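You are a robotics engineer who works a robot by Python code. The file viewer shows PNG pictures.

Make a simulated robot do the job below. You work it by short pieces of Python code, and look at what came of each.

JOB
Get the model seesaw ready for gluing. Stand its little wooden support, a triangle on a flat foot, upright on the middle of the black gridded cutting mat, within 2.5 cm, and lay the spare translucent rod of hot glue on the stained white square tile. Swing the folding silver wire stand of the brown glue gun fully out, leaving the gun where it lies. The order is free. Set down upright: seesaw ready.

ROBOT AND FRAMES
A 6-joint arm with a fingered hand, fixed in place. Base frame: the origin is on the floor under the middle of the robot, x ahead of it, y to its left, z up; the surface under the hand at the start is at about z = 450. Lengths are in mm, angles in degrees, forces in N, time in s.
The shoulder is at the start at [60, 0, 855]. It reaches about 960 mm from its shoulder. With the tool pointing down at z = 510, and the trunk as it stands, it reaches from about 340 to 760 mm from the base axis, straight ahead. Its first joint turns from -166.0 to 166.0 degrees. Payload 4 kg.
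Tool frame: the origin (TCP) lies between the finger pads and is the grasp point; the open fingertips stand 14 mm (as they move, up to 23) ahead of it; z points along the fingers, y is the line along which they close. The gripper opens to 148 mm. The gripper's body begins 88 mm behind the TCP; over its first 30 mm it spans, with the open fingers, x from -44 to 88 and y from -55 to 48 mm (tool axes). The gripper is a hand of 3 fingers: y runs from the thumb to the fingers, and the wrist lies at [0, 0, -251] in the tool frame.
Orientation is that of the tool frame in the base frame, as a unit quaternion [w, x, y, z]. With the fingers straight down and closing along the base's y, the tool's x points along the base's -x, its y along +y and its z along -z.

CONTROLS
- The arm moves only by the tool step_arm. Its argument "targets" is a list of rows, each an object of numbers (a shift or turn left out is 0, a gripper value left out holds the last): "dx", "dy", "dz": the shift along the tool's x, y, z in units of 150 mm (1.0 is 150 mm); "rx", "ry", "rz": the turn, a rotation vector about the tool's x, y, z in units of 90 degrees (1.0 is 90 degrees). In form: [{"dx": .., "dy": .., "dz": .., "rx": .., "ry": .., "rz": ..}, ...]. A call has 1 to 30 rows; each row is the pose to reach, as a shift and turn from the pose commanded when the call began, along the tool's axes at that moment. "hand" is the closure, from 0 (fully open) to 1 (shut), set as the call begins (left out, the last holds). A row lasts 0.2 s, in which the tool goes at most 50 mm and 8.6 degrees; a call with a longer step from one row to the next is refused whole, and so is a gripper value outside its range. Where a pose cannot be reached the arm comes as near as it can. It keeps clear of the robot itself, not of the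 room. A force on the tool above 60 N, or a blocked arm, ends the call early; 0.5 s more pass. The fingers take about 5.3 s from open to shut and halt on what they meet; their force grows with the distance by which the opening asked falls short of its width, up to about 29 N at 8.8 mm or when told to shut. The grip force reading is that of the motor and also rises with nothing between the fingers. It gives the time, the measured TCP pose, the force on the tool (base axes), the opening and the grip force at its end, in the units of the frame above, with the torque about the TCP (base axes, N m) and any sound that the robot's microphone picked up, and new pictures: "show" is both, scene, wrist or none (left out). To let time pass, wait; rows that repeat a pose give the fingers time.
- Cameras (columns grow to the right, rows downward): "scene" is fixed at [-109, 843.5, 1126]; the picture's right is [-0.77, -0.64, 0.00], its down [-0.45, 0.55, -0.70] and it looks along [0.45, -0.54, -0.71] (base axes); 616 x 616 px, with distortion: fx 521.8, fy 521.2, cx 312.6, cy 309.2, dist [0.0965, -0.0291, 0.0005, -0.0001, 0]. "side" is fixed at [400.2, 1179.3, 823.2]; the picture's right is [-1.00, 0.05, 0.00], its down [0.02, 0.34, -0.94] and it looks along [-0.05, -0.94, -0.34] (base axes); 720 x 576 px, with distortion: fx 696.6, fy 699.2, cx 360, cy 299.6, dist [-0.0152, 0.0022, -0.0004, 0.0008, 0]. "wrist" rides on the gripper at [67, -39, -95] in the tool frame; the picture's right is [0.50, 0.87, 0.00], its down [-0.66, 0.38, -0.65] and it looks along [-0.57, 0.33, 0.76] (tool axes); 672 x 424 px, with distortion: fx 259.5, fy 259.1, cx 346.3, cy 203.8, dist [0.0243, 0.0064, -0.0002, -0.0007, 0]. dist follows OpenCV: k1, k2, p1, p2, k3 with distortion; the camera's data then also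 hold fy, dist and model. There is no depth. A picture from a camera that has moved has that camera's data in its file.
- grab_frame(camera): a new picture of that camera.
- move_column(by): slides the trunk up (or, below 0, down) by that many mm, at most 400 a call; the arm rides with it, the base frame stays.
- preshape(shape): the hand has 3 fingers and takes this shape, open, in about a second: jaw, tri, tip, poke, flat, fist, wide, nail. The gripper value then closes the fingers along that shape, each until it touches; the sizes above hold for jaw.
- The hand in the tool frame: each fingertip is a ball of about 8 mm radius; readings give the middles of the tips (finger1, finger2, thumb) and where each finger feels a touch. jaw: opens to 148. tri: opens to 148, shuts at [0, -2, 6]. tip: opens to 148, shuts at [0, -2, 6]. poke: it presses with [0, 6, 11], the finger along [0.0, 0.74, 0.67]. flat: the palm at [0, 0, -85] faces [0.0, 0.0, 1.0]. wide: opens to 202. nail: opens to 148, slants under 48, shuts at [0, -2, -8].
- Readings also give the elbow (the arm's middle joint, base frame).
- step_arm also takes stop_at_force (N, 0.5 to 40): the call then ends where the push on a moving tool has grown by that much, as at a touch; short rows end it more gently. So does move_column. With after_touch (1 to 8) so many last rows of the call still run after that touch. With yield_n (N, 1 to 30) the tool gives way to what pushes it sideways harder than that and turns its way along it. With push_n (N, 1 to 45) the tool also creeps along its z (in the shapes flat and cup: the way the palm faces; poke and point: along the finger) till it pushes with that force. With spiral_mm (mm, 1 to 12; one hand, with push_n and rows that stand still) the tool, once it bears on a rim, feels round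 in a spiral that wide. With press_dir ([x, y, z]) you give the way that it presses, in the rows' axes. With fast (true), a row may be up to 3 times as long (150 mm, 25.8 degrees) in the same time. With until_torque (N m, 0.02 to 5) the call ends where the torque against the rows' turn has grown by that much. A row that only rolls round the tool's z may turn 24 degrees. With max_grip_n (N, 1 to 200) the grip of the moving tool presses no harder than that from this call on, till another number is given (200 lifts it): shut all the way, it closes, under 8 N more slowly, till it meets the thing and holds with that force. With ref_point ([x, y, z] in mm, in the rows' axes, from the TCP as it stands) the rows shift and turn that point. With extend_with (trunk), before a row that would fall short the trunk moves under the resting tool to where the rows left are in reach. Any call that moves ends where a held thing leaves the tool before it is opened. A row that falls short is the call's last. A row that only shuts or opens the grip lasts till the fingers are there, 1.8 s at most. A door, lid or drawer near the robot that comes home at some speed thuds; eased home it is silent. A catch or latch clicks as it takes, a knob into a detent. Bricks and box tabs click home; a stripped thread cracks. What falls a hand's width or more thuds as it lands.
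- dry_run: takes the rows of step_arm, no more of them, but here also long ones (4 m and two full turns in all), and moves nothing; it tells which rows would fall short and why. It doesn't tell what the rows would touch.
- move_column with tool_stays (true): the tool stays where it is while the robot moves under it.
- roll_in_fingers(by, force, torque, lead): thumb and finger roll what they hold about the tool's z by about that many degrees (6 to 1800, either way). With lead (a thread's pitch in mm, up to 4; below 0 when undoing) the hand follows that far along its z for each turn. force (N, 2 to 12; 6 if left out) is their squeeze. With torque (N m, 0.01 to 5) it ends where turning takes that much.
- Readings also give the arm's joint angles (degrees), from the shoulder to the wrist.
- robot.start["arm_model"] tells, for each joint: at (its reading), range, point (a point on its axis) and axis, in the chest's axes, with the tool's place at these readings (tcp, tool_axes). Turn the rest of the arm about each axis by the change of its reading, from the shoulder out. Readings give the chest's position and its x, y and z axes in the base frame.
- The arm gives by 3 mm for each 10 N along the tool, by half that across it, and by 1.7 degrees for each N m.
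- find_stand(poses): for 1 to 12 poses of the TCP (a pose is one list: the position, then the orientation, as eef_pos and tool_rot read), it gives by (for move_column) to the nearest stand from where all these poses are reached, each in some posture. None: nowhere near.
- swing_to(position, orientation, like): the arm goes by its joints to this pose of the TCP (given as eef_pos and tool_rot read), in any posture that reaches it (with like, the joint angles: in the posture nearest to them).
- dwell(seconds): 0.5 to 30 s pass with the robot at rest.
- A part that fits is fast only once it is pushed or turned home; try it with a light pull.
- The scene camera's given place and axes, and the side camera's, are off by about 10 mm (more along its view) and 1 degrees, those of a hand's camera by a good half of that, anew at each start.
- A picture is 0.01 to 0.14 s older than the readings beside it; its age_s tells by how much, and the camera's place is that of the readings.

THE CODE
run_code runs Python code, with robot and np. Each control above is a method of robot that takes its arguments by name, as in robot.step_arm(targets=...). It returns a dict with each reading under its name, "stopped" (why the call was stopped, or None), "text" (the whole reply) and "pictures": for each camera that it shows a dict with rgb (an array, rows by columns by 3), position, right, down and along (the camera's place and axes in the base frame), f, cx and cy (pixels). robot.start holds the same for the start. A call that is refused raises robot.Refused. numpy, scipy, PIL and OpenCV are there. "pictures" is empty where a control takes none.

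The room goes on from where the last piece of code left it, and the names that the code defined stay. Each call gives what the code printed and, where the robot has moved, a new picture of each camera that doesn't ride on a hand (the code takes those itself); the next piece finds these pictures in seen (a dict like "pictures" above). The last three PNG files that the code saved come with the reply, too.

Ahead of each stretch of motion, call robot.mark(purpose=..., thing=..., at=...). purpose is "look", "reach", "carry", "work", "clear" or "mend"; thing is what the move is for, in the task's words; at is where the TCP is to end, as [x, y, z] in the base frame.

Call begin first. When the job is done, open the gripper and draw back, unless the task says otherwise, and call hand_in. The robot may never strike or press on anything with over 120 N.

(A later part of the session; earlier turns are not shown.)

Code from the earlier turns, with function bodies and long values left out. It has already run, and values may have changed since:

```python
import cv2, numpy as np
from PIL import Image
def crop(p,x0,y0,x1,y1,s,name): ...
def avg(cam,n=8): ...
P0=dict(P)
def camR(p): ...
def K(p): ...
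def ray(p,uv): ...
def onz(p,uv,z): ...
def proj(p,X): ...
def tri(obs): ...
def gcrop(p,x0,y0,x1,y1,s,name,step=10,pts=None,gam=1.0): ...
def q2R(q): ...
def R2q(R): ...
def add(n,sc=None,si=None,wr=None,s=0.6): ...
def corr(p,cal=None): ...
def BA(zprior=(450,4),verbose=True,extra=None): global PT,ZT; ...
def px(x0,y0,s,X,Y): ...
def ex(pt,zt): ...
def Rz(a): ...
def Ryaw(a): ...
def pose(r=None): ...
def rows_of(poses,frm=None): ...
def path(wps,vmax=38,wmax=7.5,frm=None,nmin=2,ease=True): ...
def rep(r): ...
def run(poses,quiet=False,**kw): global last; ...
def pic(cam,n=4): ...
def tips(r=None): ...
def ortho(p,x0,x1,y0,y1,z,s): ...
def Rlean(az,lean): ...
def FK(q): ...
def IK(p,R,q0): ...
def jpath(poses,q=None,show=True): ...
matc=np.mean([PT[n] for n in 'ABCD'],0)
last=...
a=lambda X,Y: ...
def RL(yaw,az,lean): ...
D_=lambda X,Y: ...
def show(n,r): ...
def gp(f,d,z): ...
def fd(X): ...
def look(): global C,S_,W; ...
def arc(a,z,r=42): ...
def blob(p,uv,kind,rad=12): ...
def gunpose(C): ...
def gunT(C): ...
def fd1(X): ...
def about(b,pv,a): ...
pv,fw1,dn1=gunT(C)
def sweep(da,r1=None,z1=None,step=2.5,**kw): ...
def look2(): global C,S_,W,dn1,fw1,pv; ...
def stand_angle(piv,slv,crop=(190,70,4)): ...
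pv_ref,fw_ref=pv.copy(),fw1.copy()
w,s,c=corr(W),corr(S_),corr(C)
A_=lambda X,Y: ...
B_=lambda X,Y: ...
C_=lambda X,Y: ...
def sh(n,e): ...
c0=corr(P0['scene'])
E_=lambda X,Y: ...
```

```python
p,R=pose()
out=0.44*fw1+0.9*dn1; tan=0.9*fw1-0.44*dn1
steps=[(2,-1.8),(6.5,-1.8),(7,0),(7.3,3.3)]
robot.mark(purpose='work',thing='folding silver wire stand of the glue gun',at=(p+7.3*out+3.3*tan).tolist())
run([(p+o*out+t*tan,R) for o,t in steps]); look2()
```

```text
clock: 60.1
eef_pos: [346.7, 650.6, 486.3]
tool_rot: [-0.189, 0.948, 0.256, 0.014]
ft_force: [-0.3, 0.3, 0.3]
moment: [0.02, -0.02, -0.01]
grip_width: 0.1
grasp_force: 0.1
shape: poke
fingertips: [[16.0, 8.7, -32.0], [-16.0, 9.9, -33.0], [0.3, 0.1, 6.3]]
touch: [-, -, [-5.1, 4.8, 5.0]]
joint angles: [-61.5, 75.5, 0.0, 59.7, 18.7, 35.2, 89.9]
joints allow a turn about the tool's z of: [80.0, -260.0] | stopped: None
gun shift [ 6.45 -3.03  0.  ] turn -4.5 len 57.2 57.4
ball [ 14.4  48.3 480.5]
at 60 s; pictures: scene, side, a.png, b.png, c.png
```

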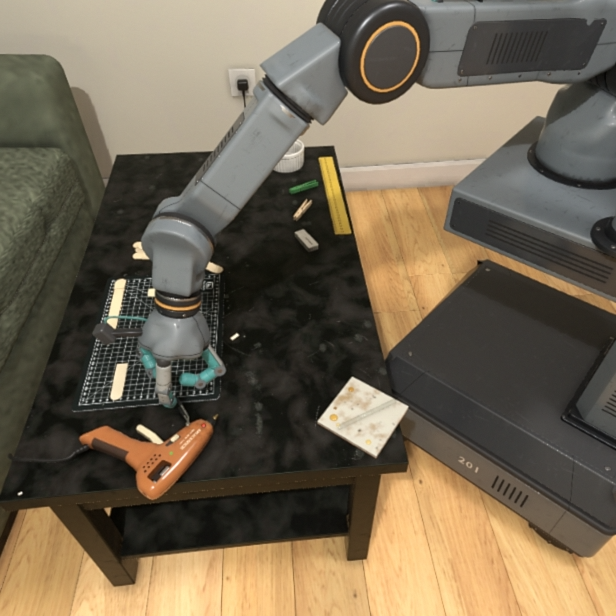

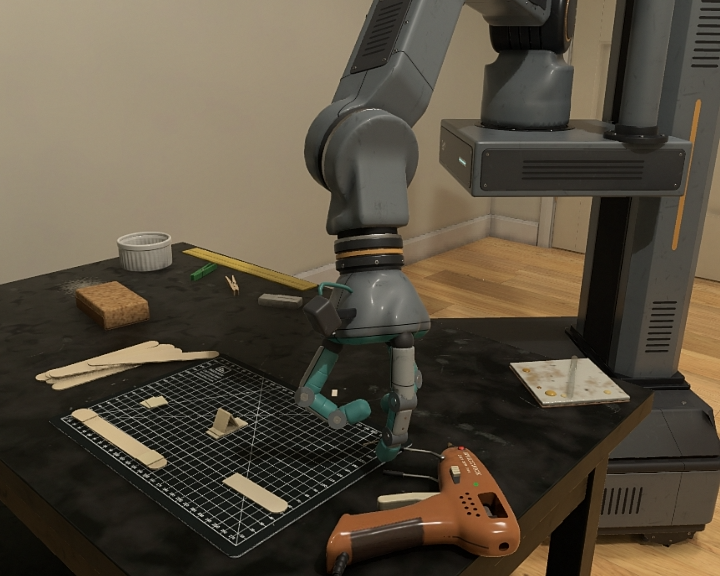

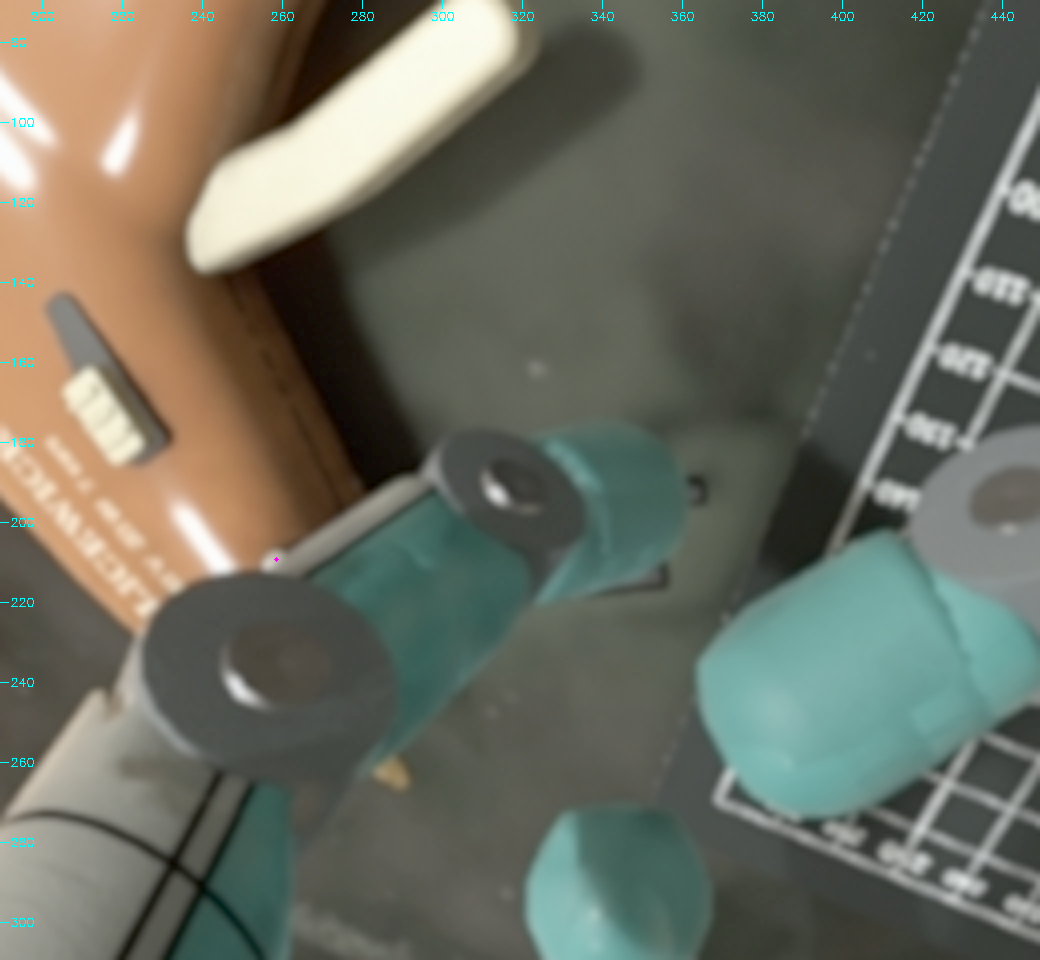

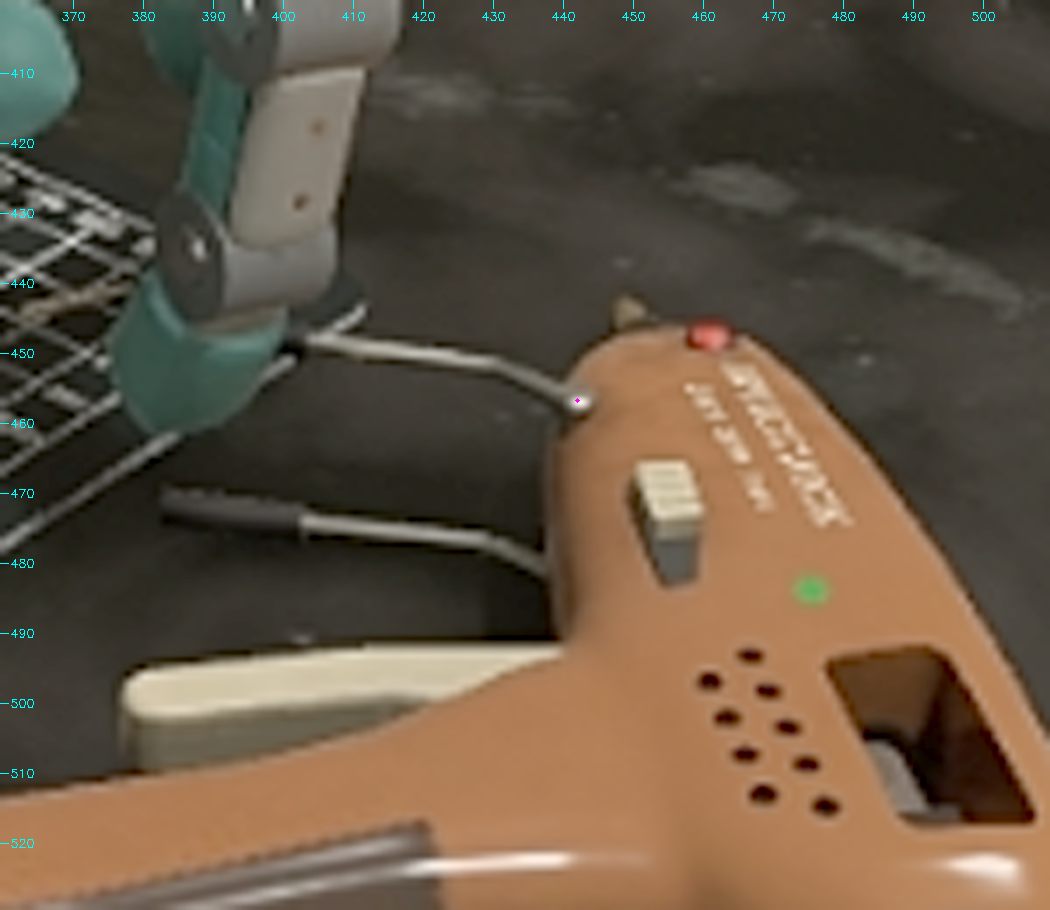

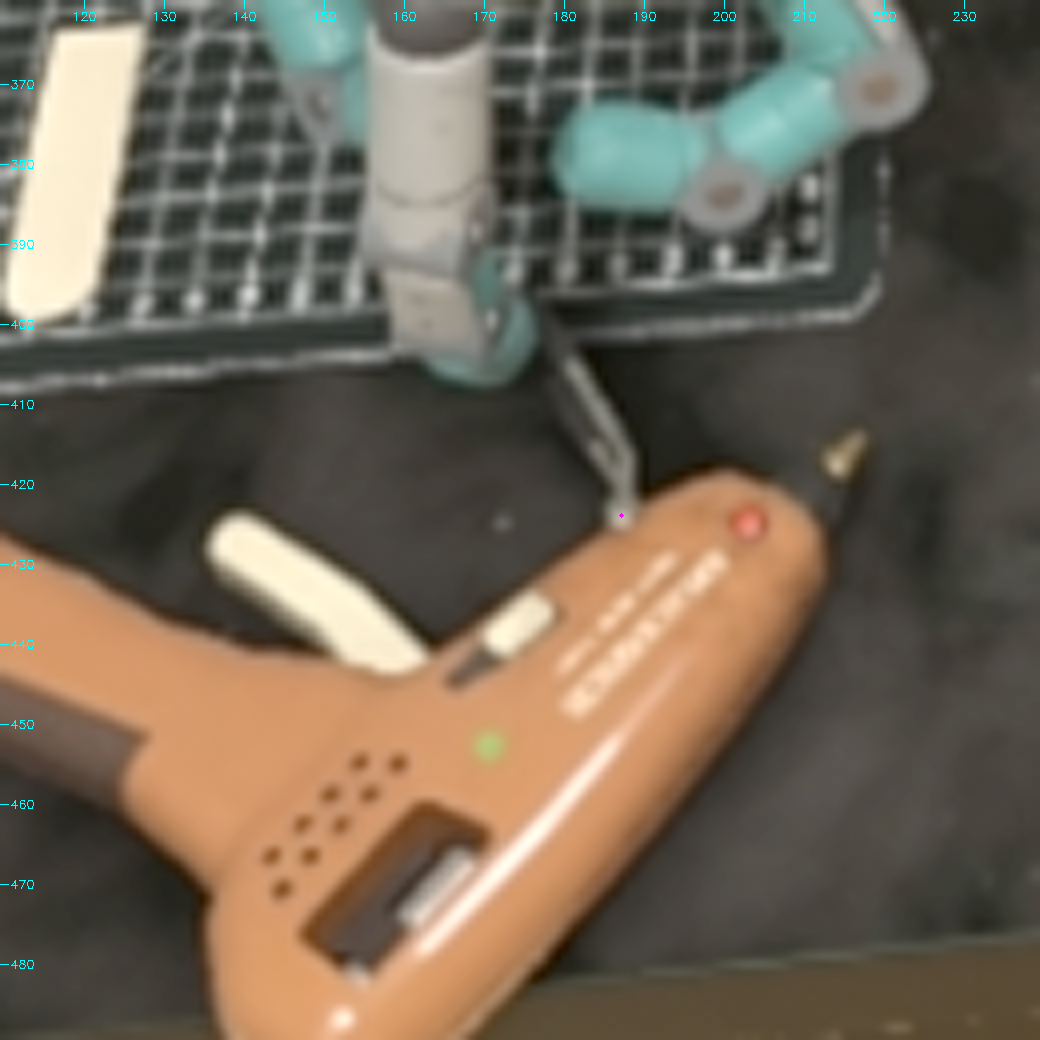

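```python
p,R=pose(); endp=np.array([325.,585.,620.])
robot.mark(purpose='clear',thing='folding silver wire stand of the glue gun',at=endp.tolist())
q1=p-4*tan+[0,0,1]; q2=p-6*tan+[0,0,10]; q3=p-6*tan+[0,0,30]
run([(q1,R),(q2,R),(q3,R)]+path([(endp,RL(-150,90,12))],frm=(q3,R),vmax=32,ease=False))
if last['stopped'] is None:
    last=robot.preshape(shape='jaw'); rep(last)
S_=pic('side',6);C=pic('scene',6); pv,fw1,dn1=gunT(C)
c=corr(C); c0=corr(P0['scene'])
Image.fromarray(np.hstack([ortho(c0,230,370,610,770,478,4),ortho(c,230,370,610,770,478,4)])).save('a.png')
gcrop(S_,130,330,660,576,2.5,'b.png',50,gam=.8,pts=proj(corr(S_),[matc]))
Image.fromarray(np.hstack([C['rgb'],np.clip(np.abs(C['rgb'].astype(int)-P0['scene']['rgb'])*2,0,255).astype(np.uint8)])).save('c.png')
```

```text
clock: 62.3
eef_pos: [323.0, 585.6, 619.3]
tool_rot: [-0.103, 0.96, 0.257, 0.027]
ft_force: [1.4, 0.9, 0.0]
moment: [0.0, 0.01, -0.03]
grip_width: 0.1
grasp_force: 0.1
shape: poke
fingertips: [[16.0, 8.7, -32.0], [-16.0, 9.9, -33.0], [0.3, 0.1, 6.3]]
joint angles: [-63.6, 54.1, 0.0, 79.4, -1.2, 41.6, 105.6]
joints allow a turn about the tool's z of: [60.0, -280.0] | stopped: None
clock: 63.2
eef_pos: [323.1, 585.6, 619.5]
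tool_rot: [-0.103, 0.961, 0.257, 0.026]
ft_force: [0.5, 0.6, 0.2]
moment: [-0.03, 0.02, 0.02]
grip_width: 145.6
grasp_force: 0.1
shape: jaw
fingertips: [[69.3, 40.3, 5.6], [-69.1, 39.8, 6.0], [0.3, -81.6, 5.9]]
joint angles: [-63.6, 54.2, 0.0, 79.2, -1.4, 41.8, 105.6] | stopped: None
gun shift [ 6.44 -3.15  0.  ] turn -4.6 len 57.4 57.4
at 63 s; pictures: scene, side, a.png, b.png, c.png
```

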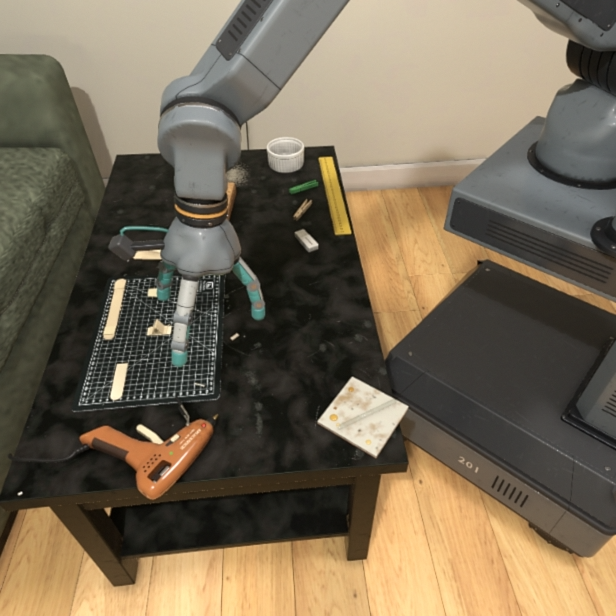

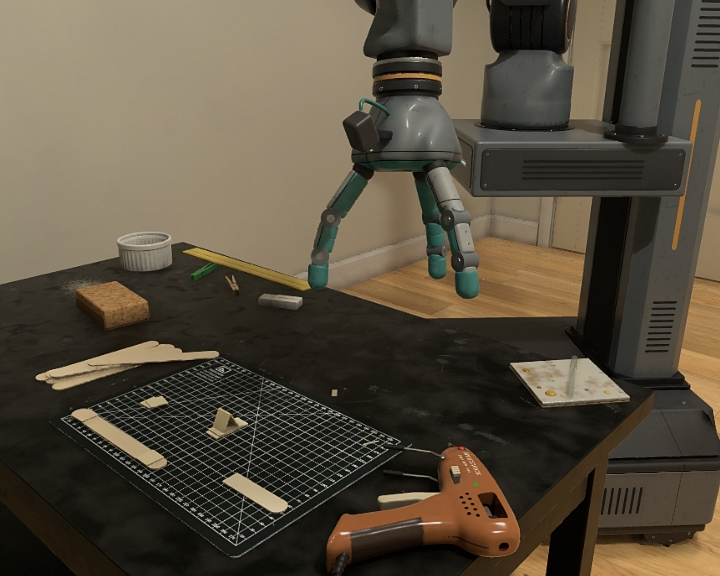

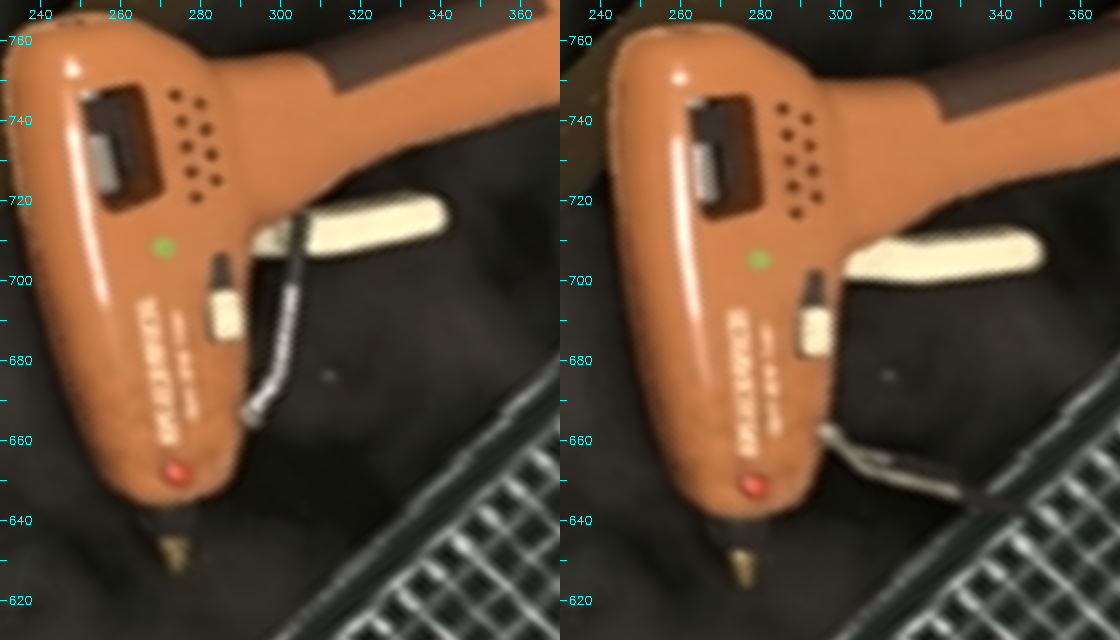

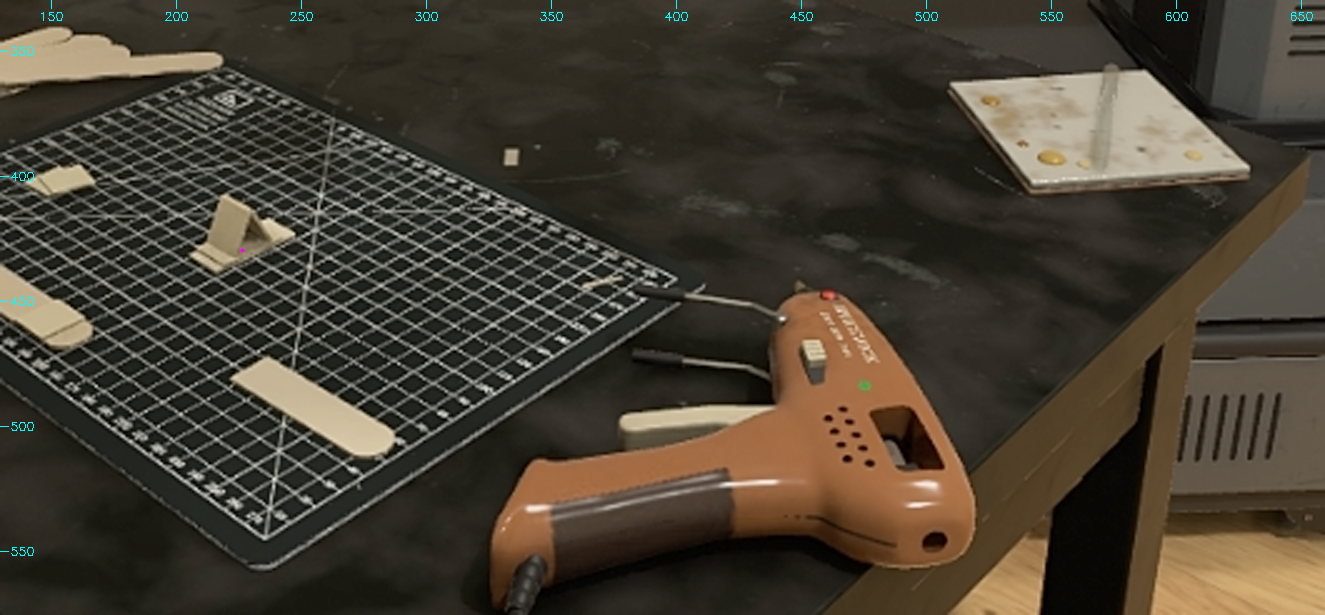

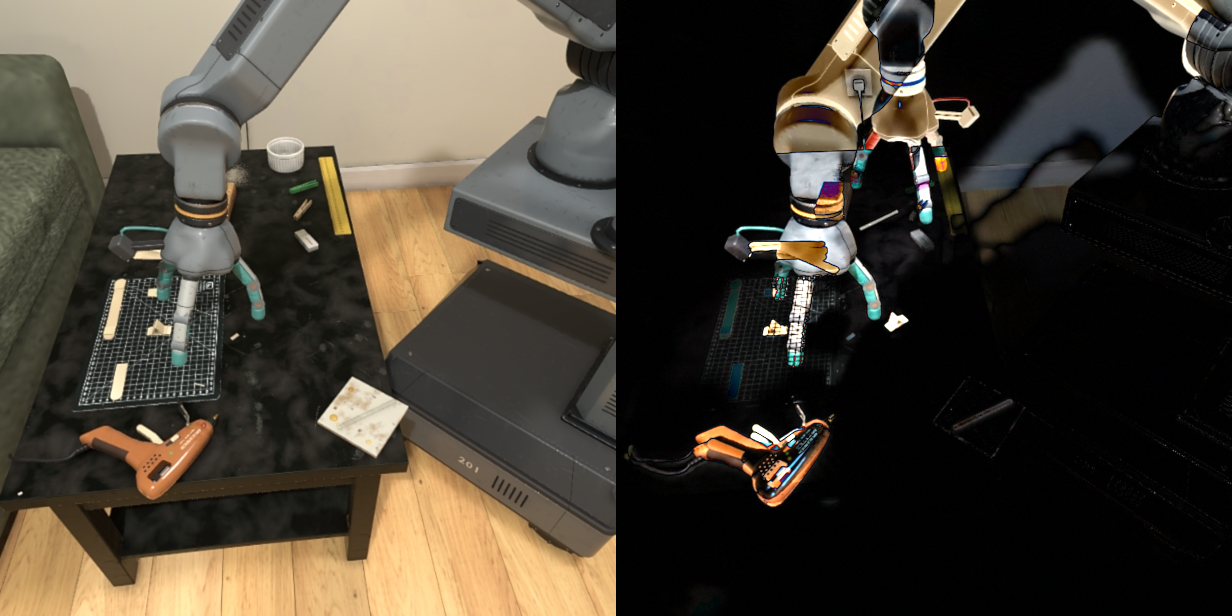

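Request:
hand_in()

```text
Handed in.
```

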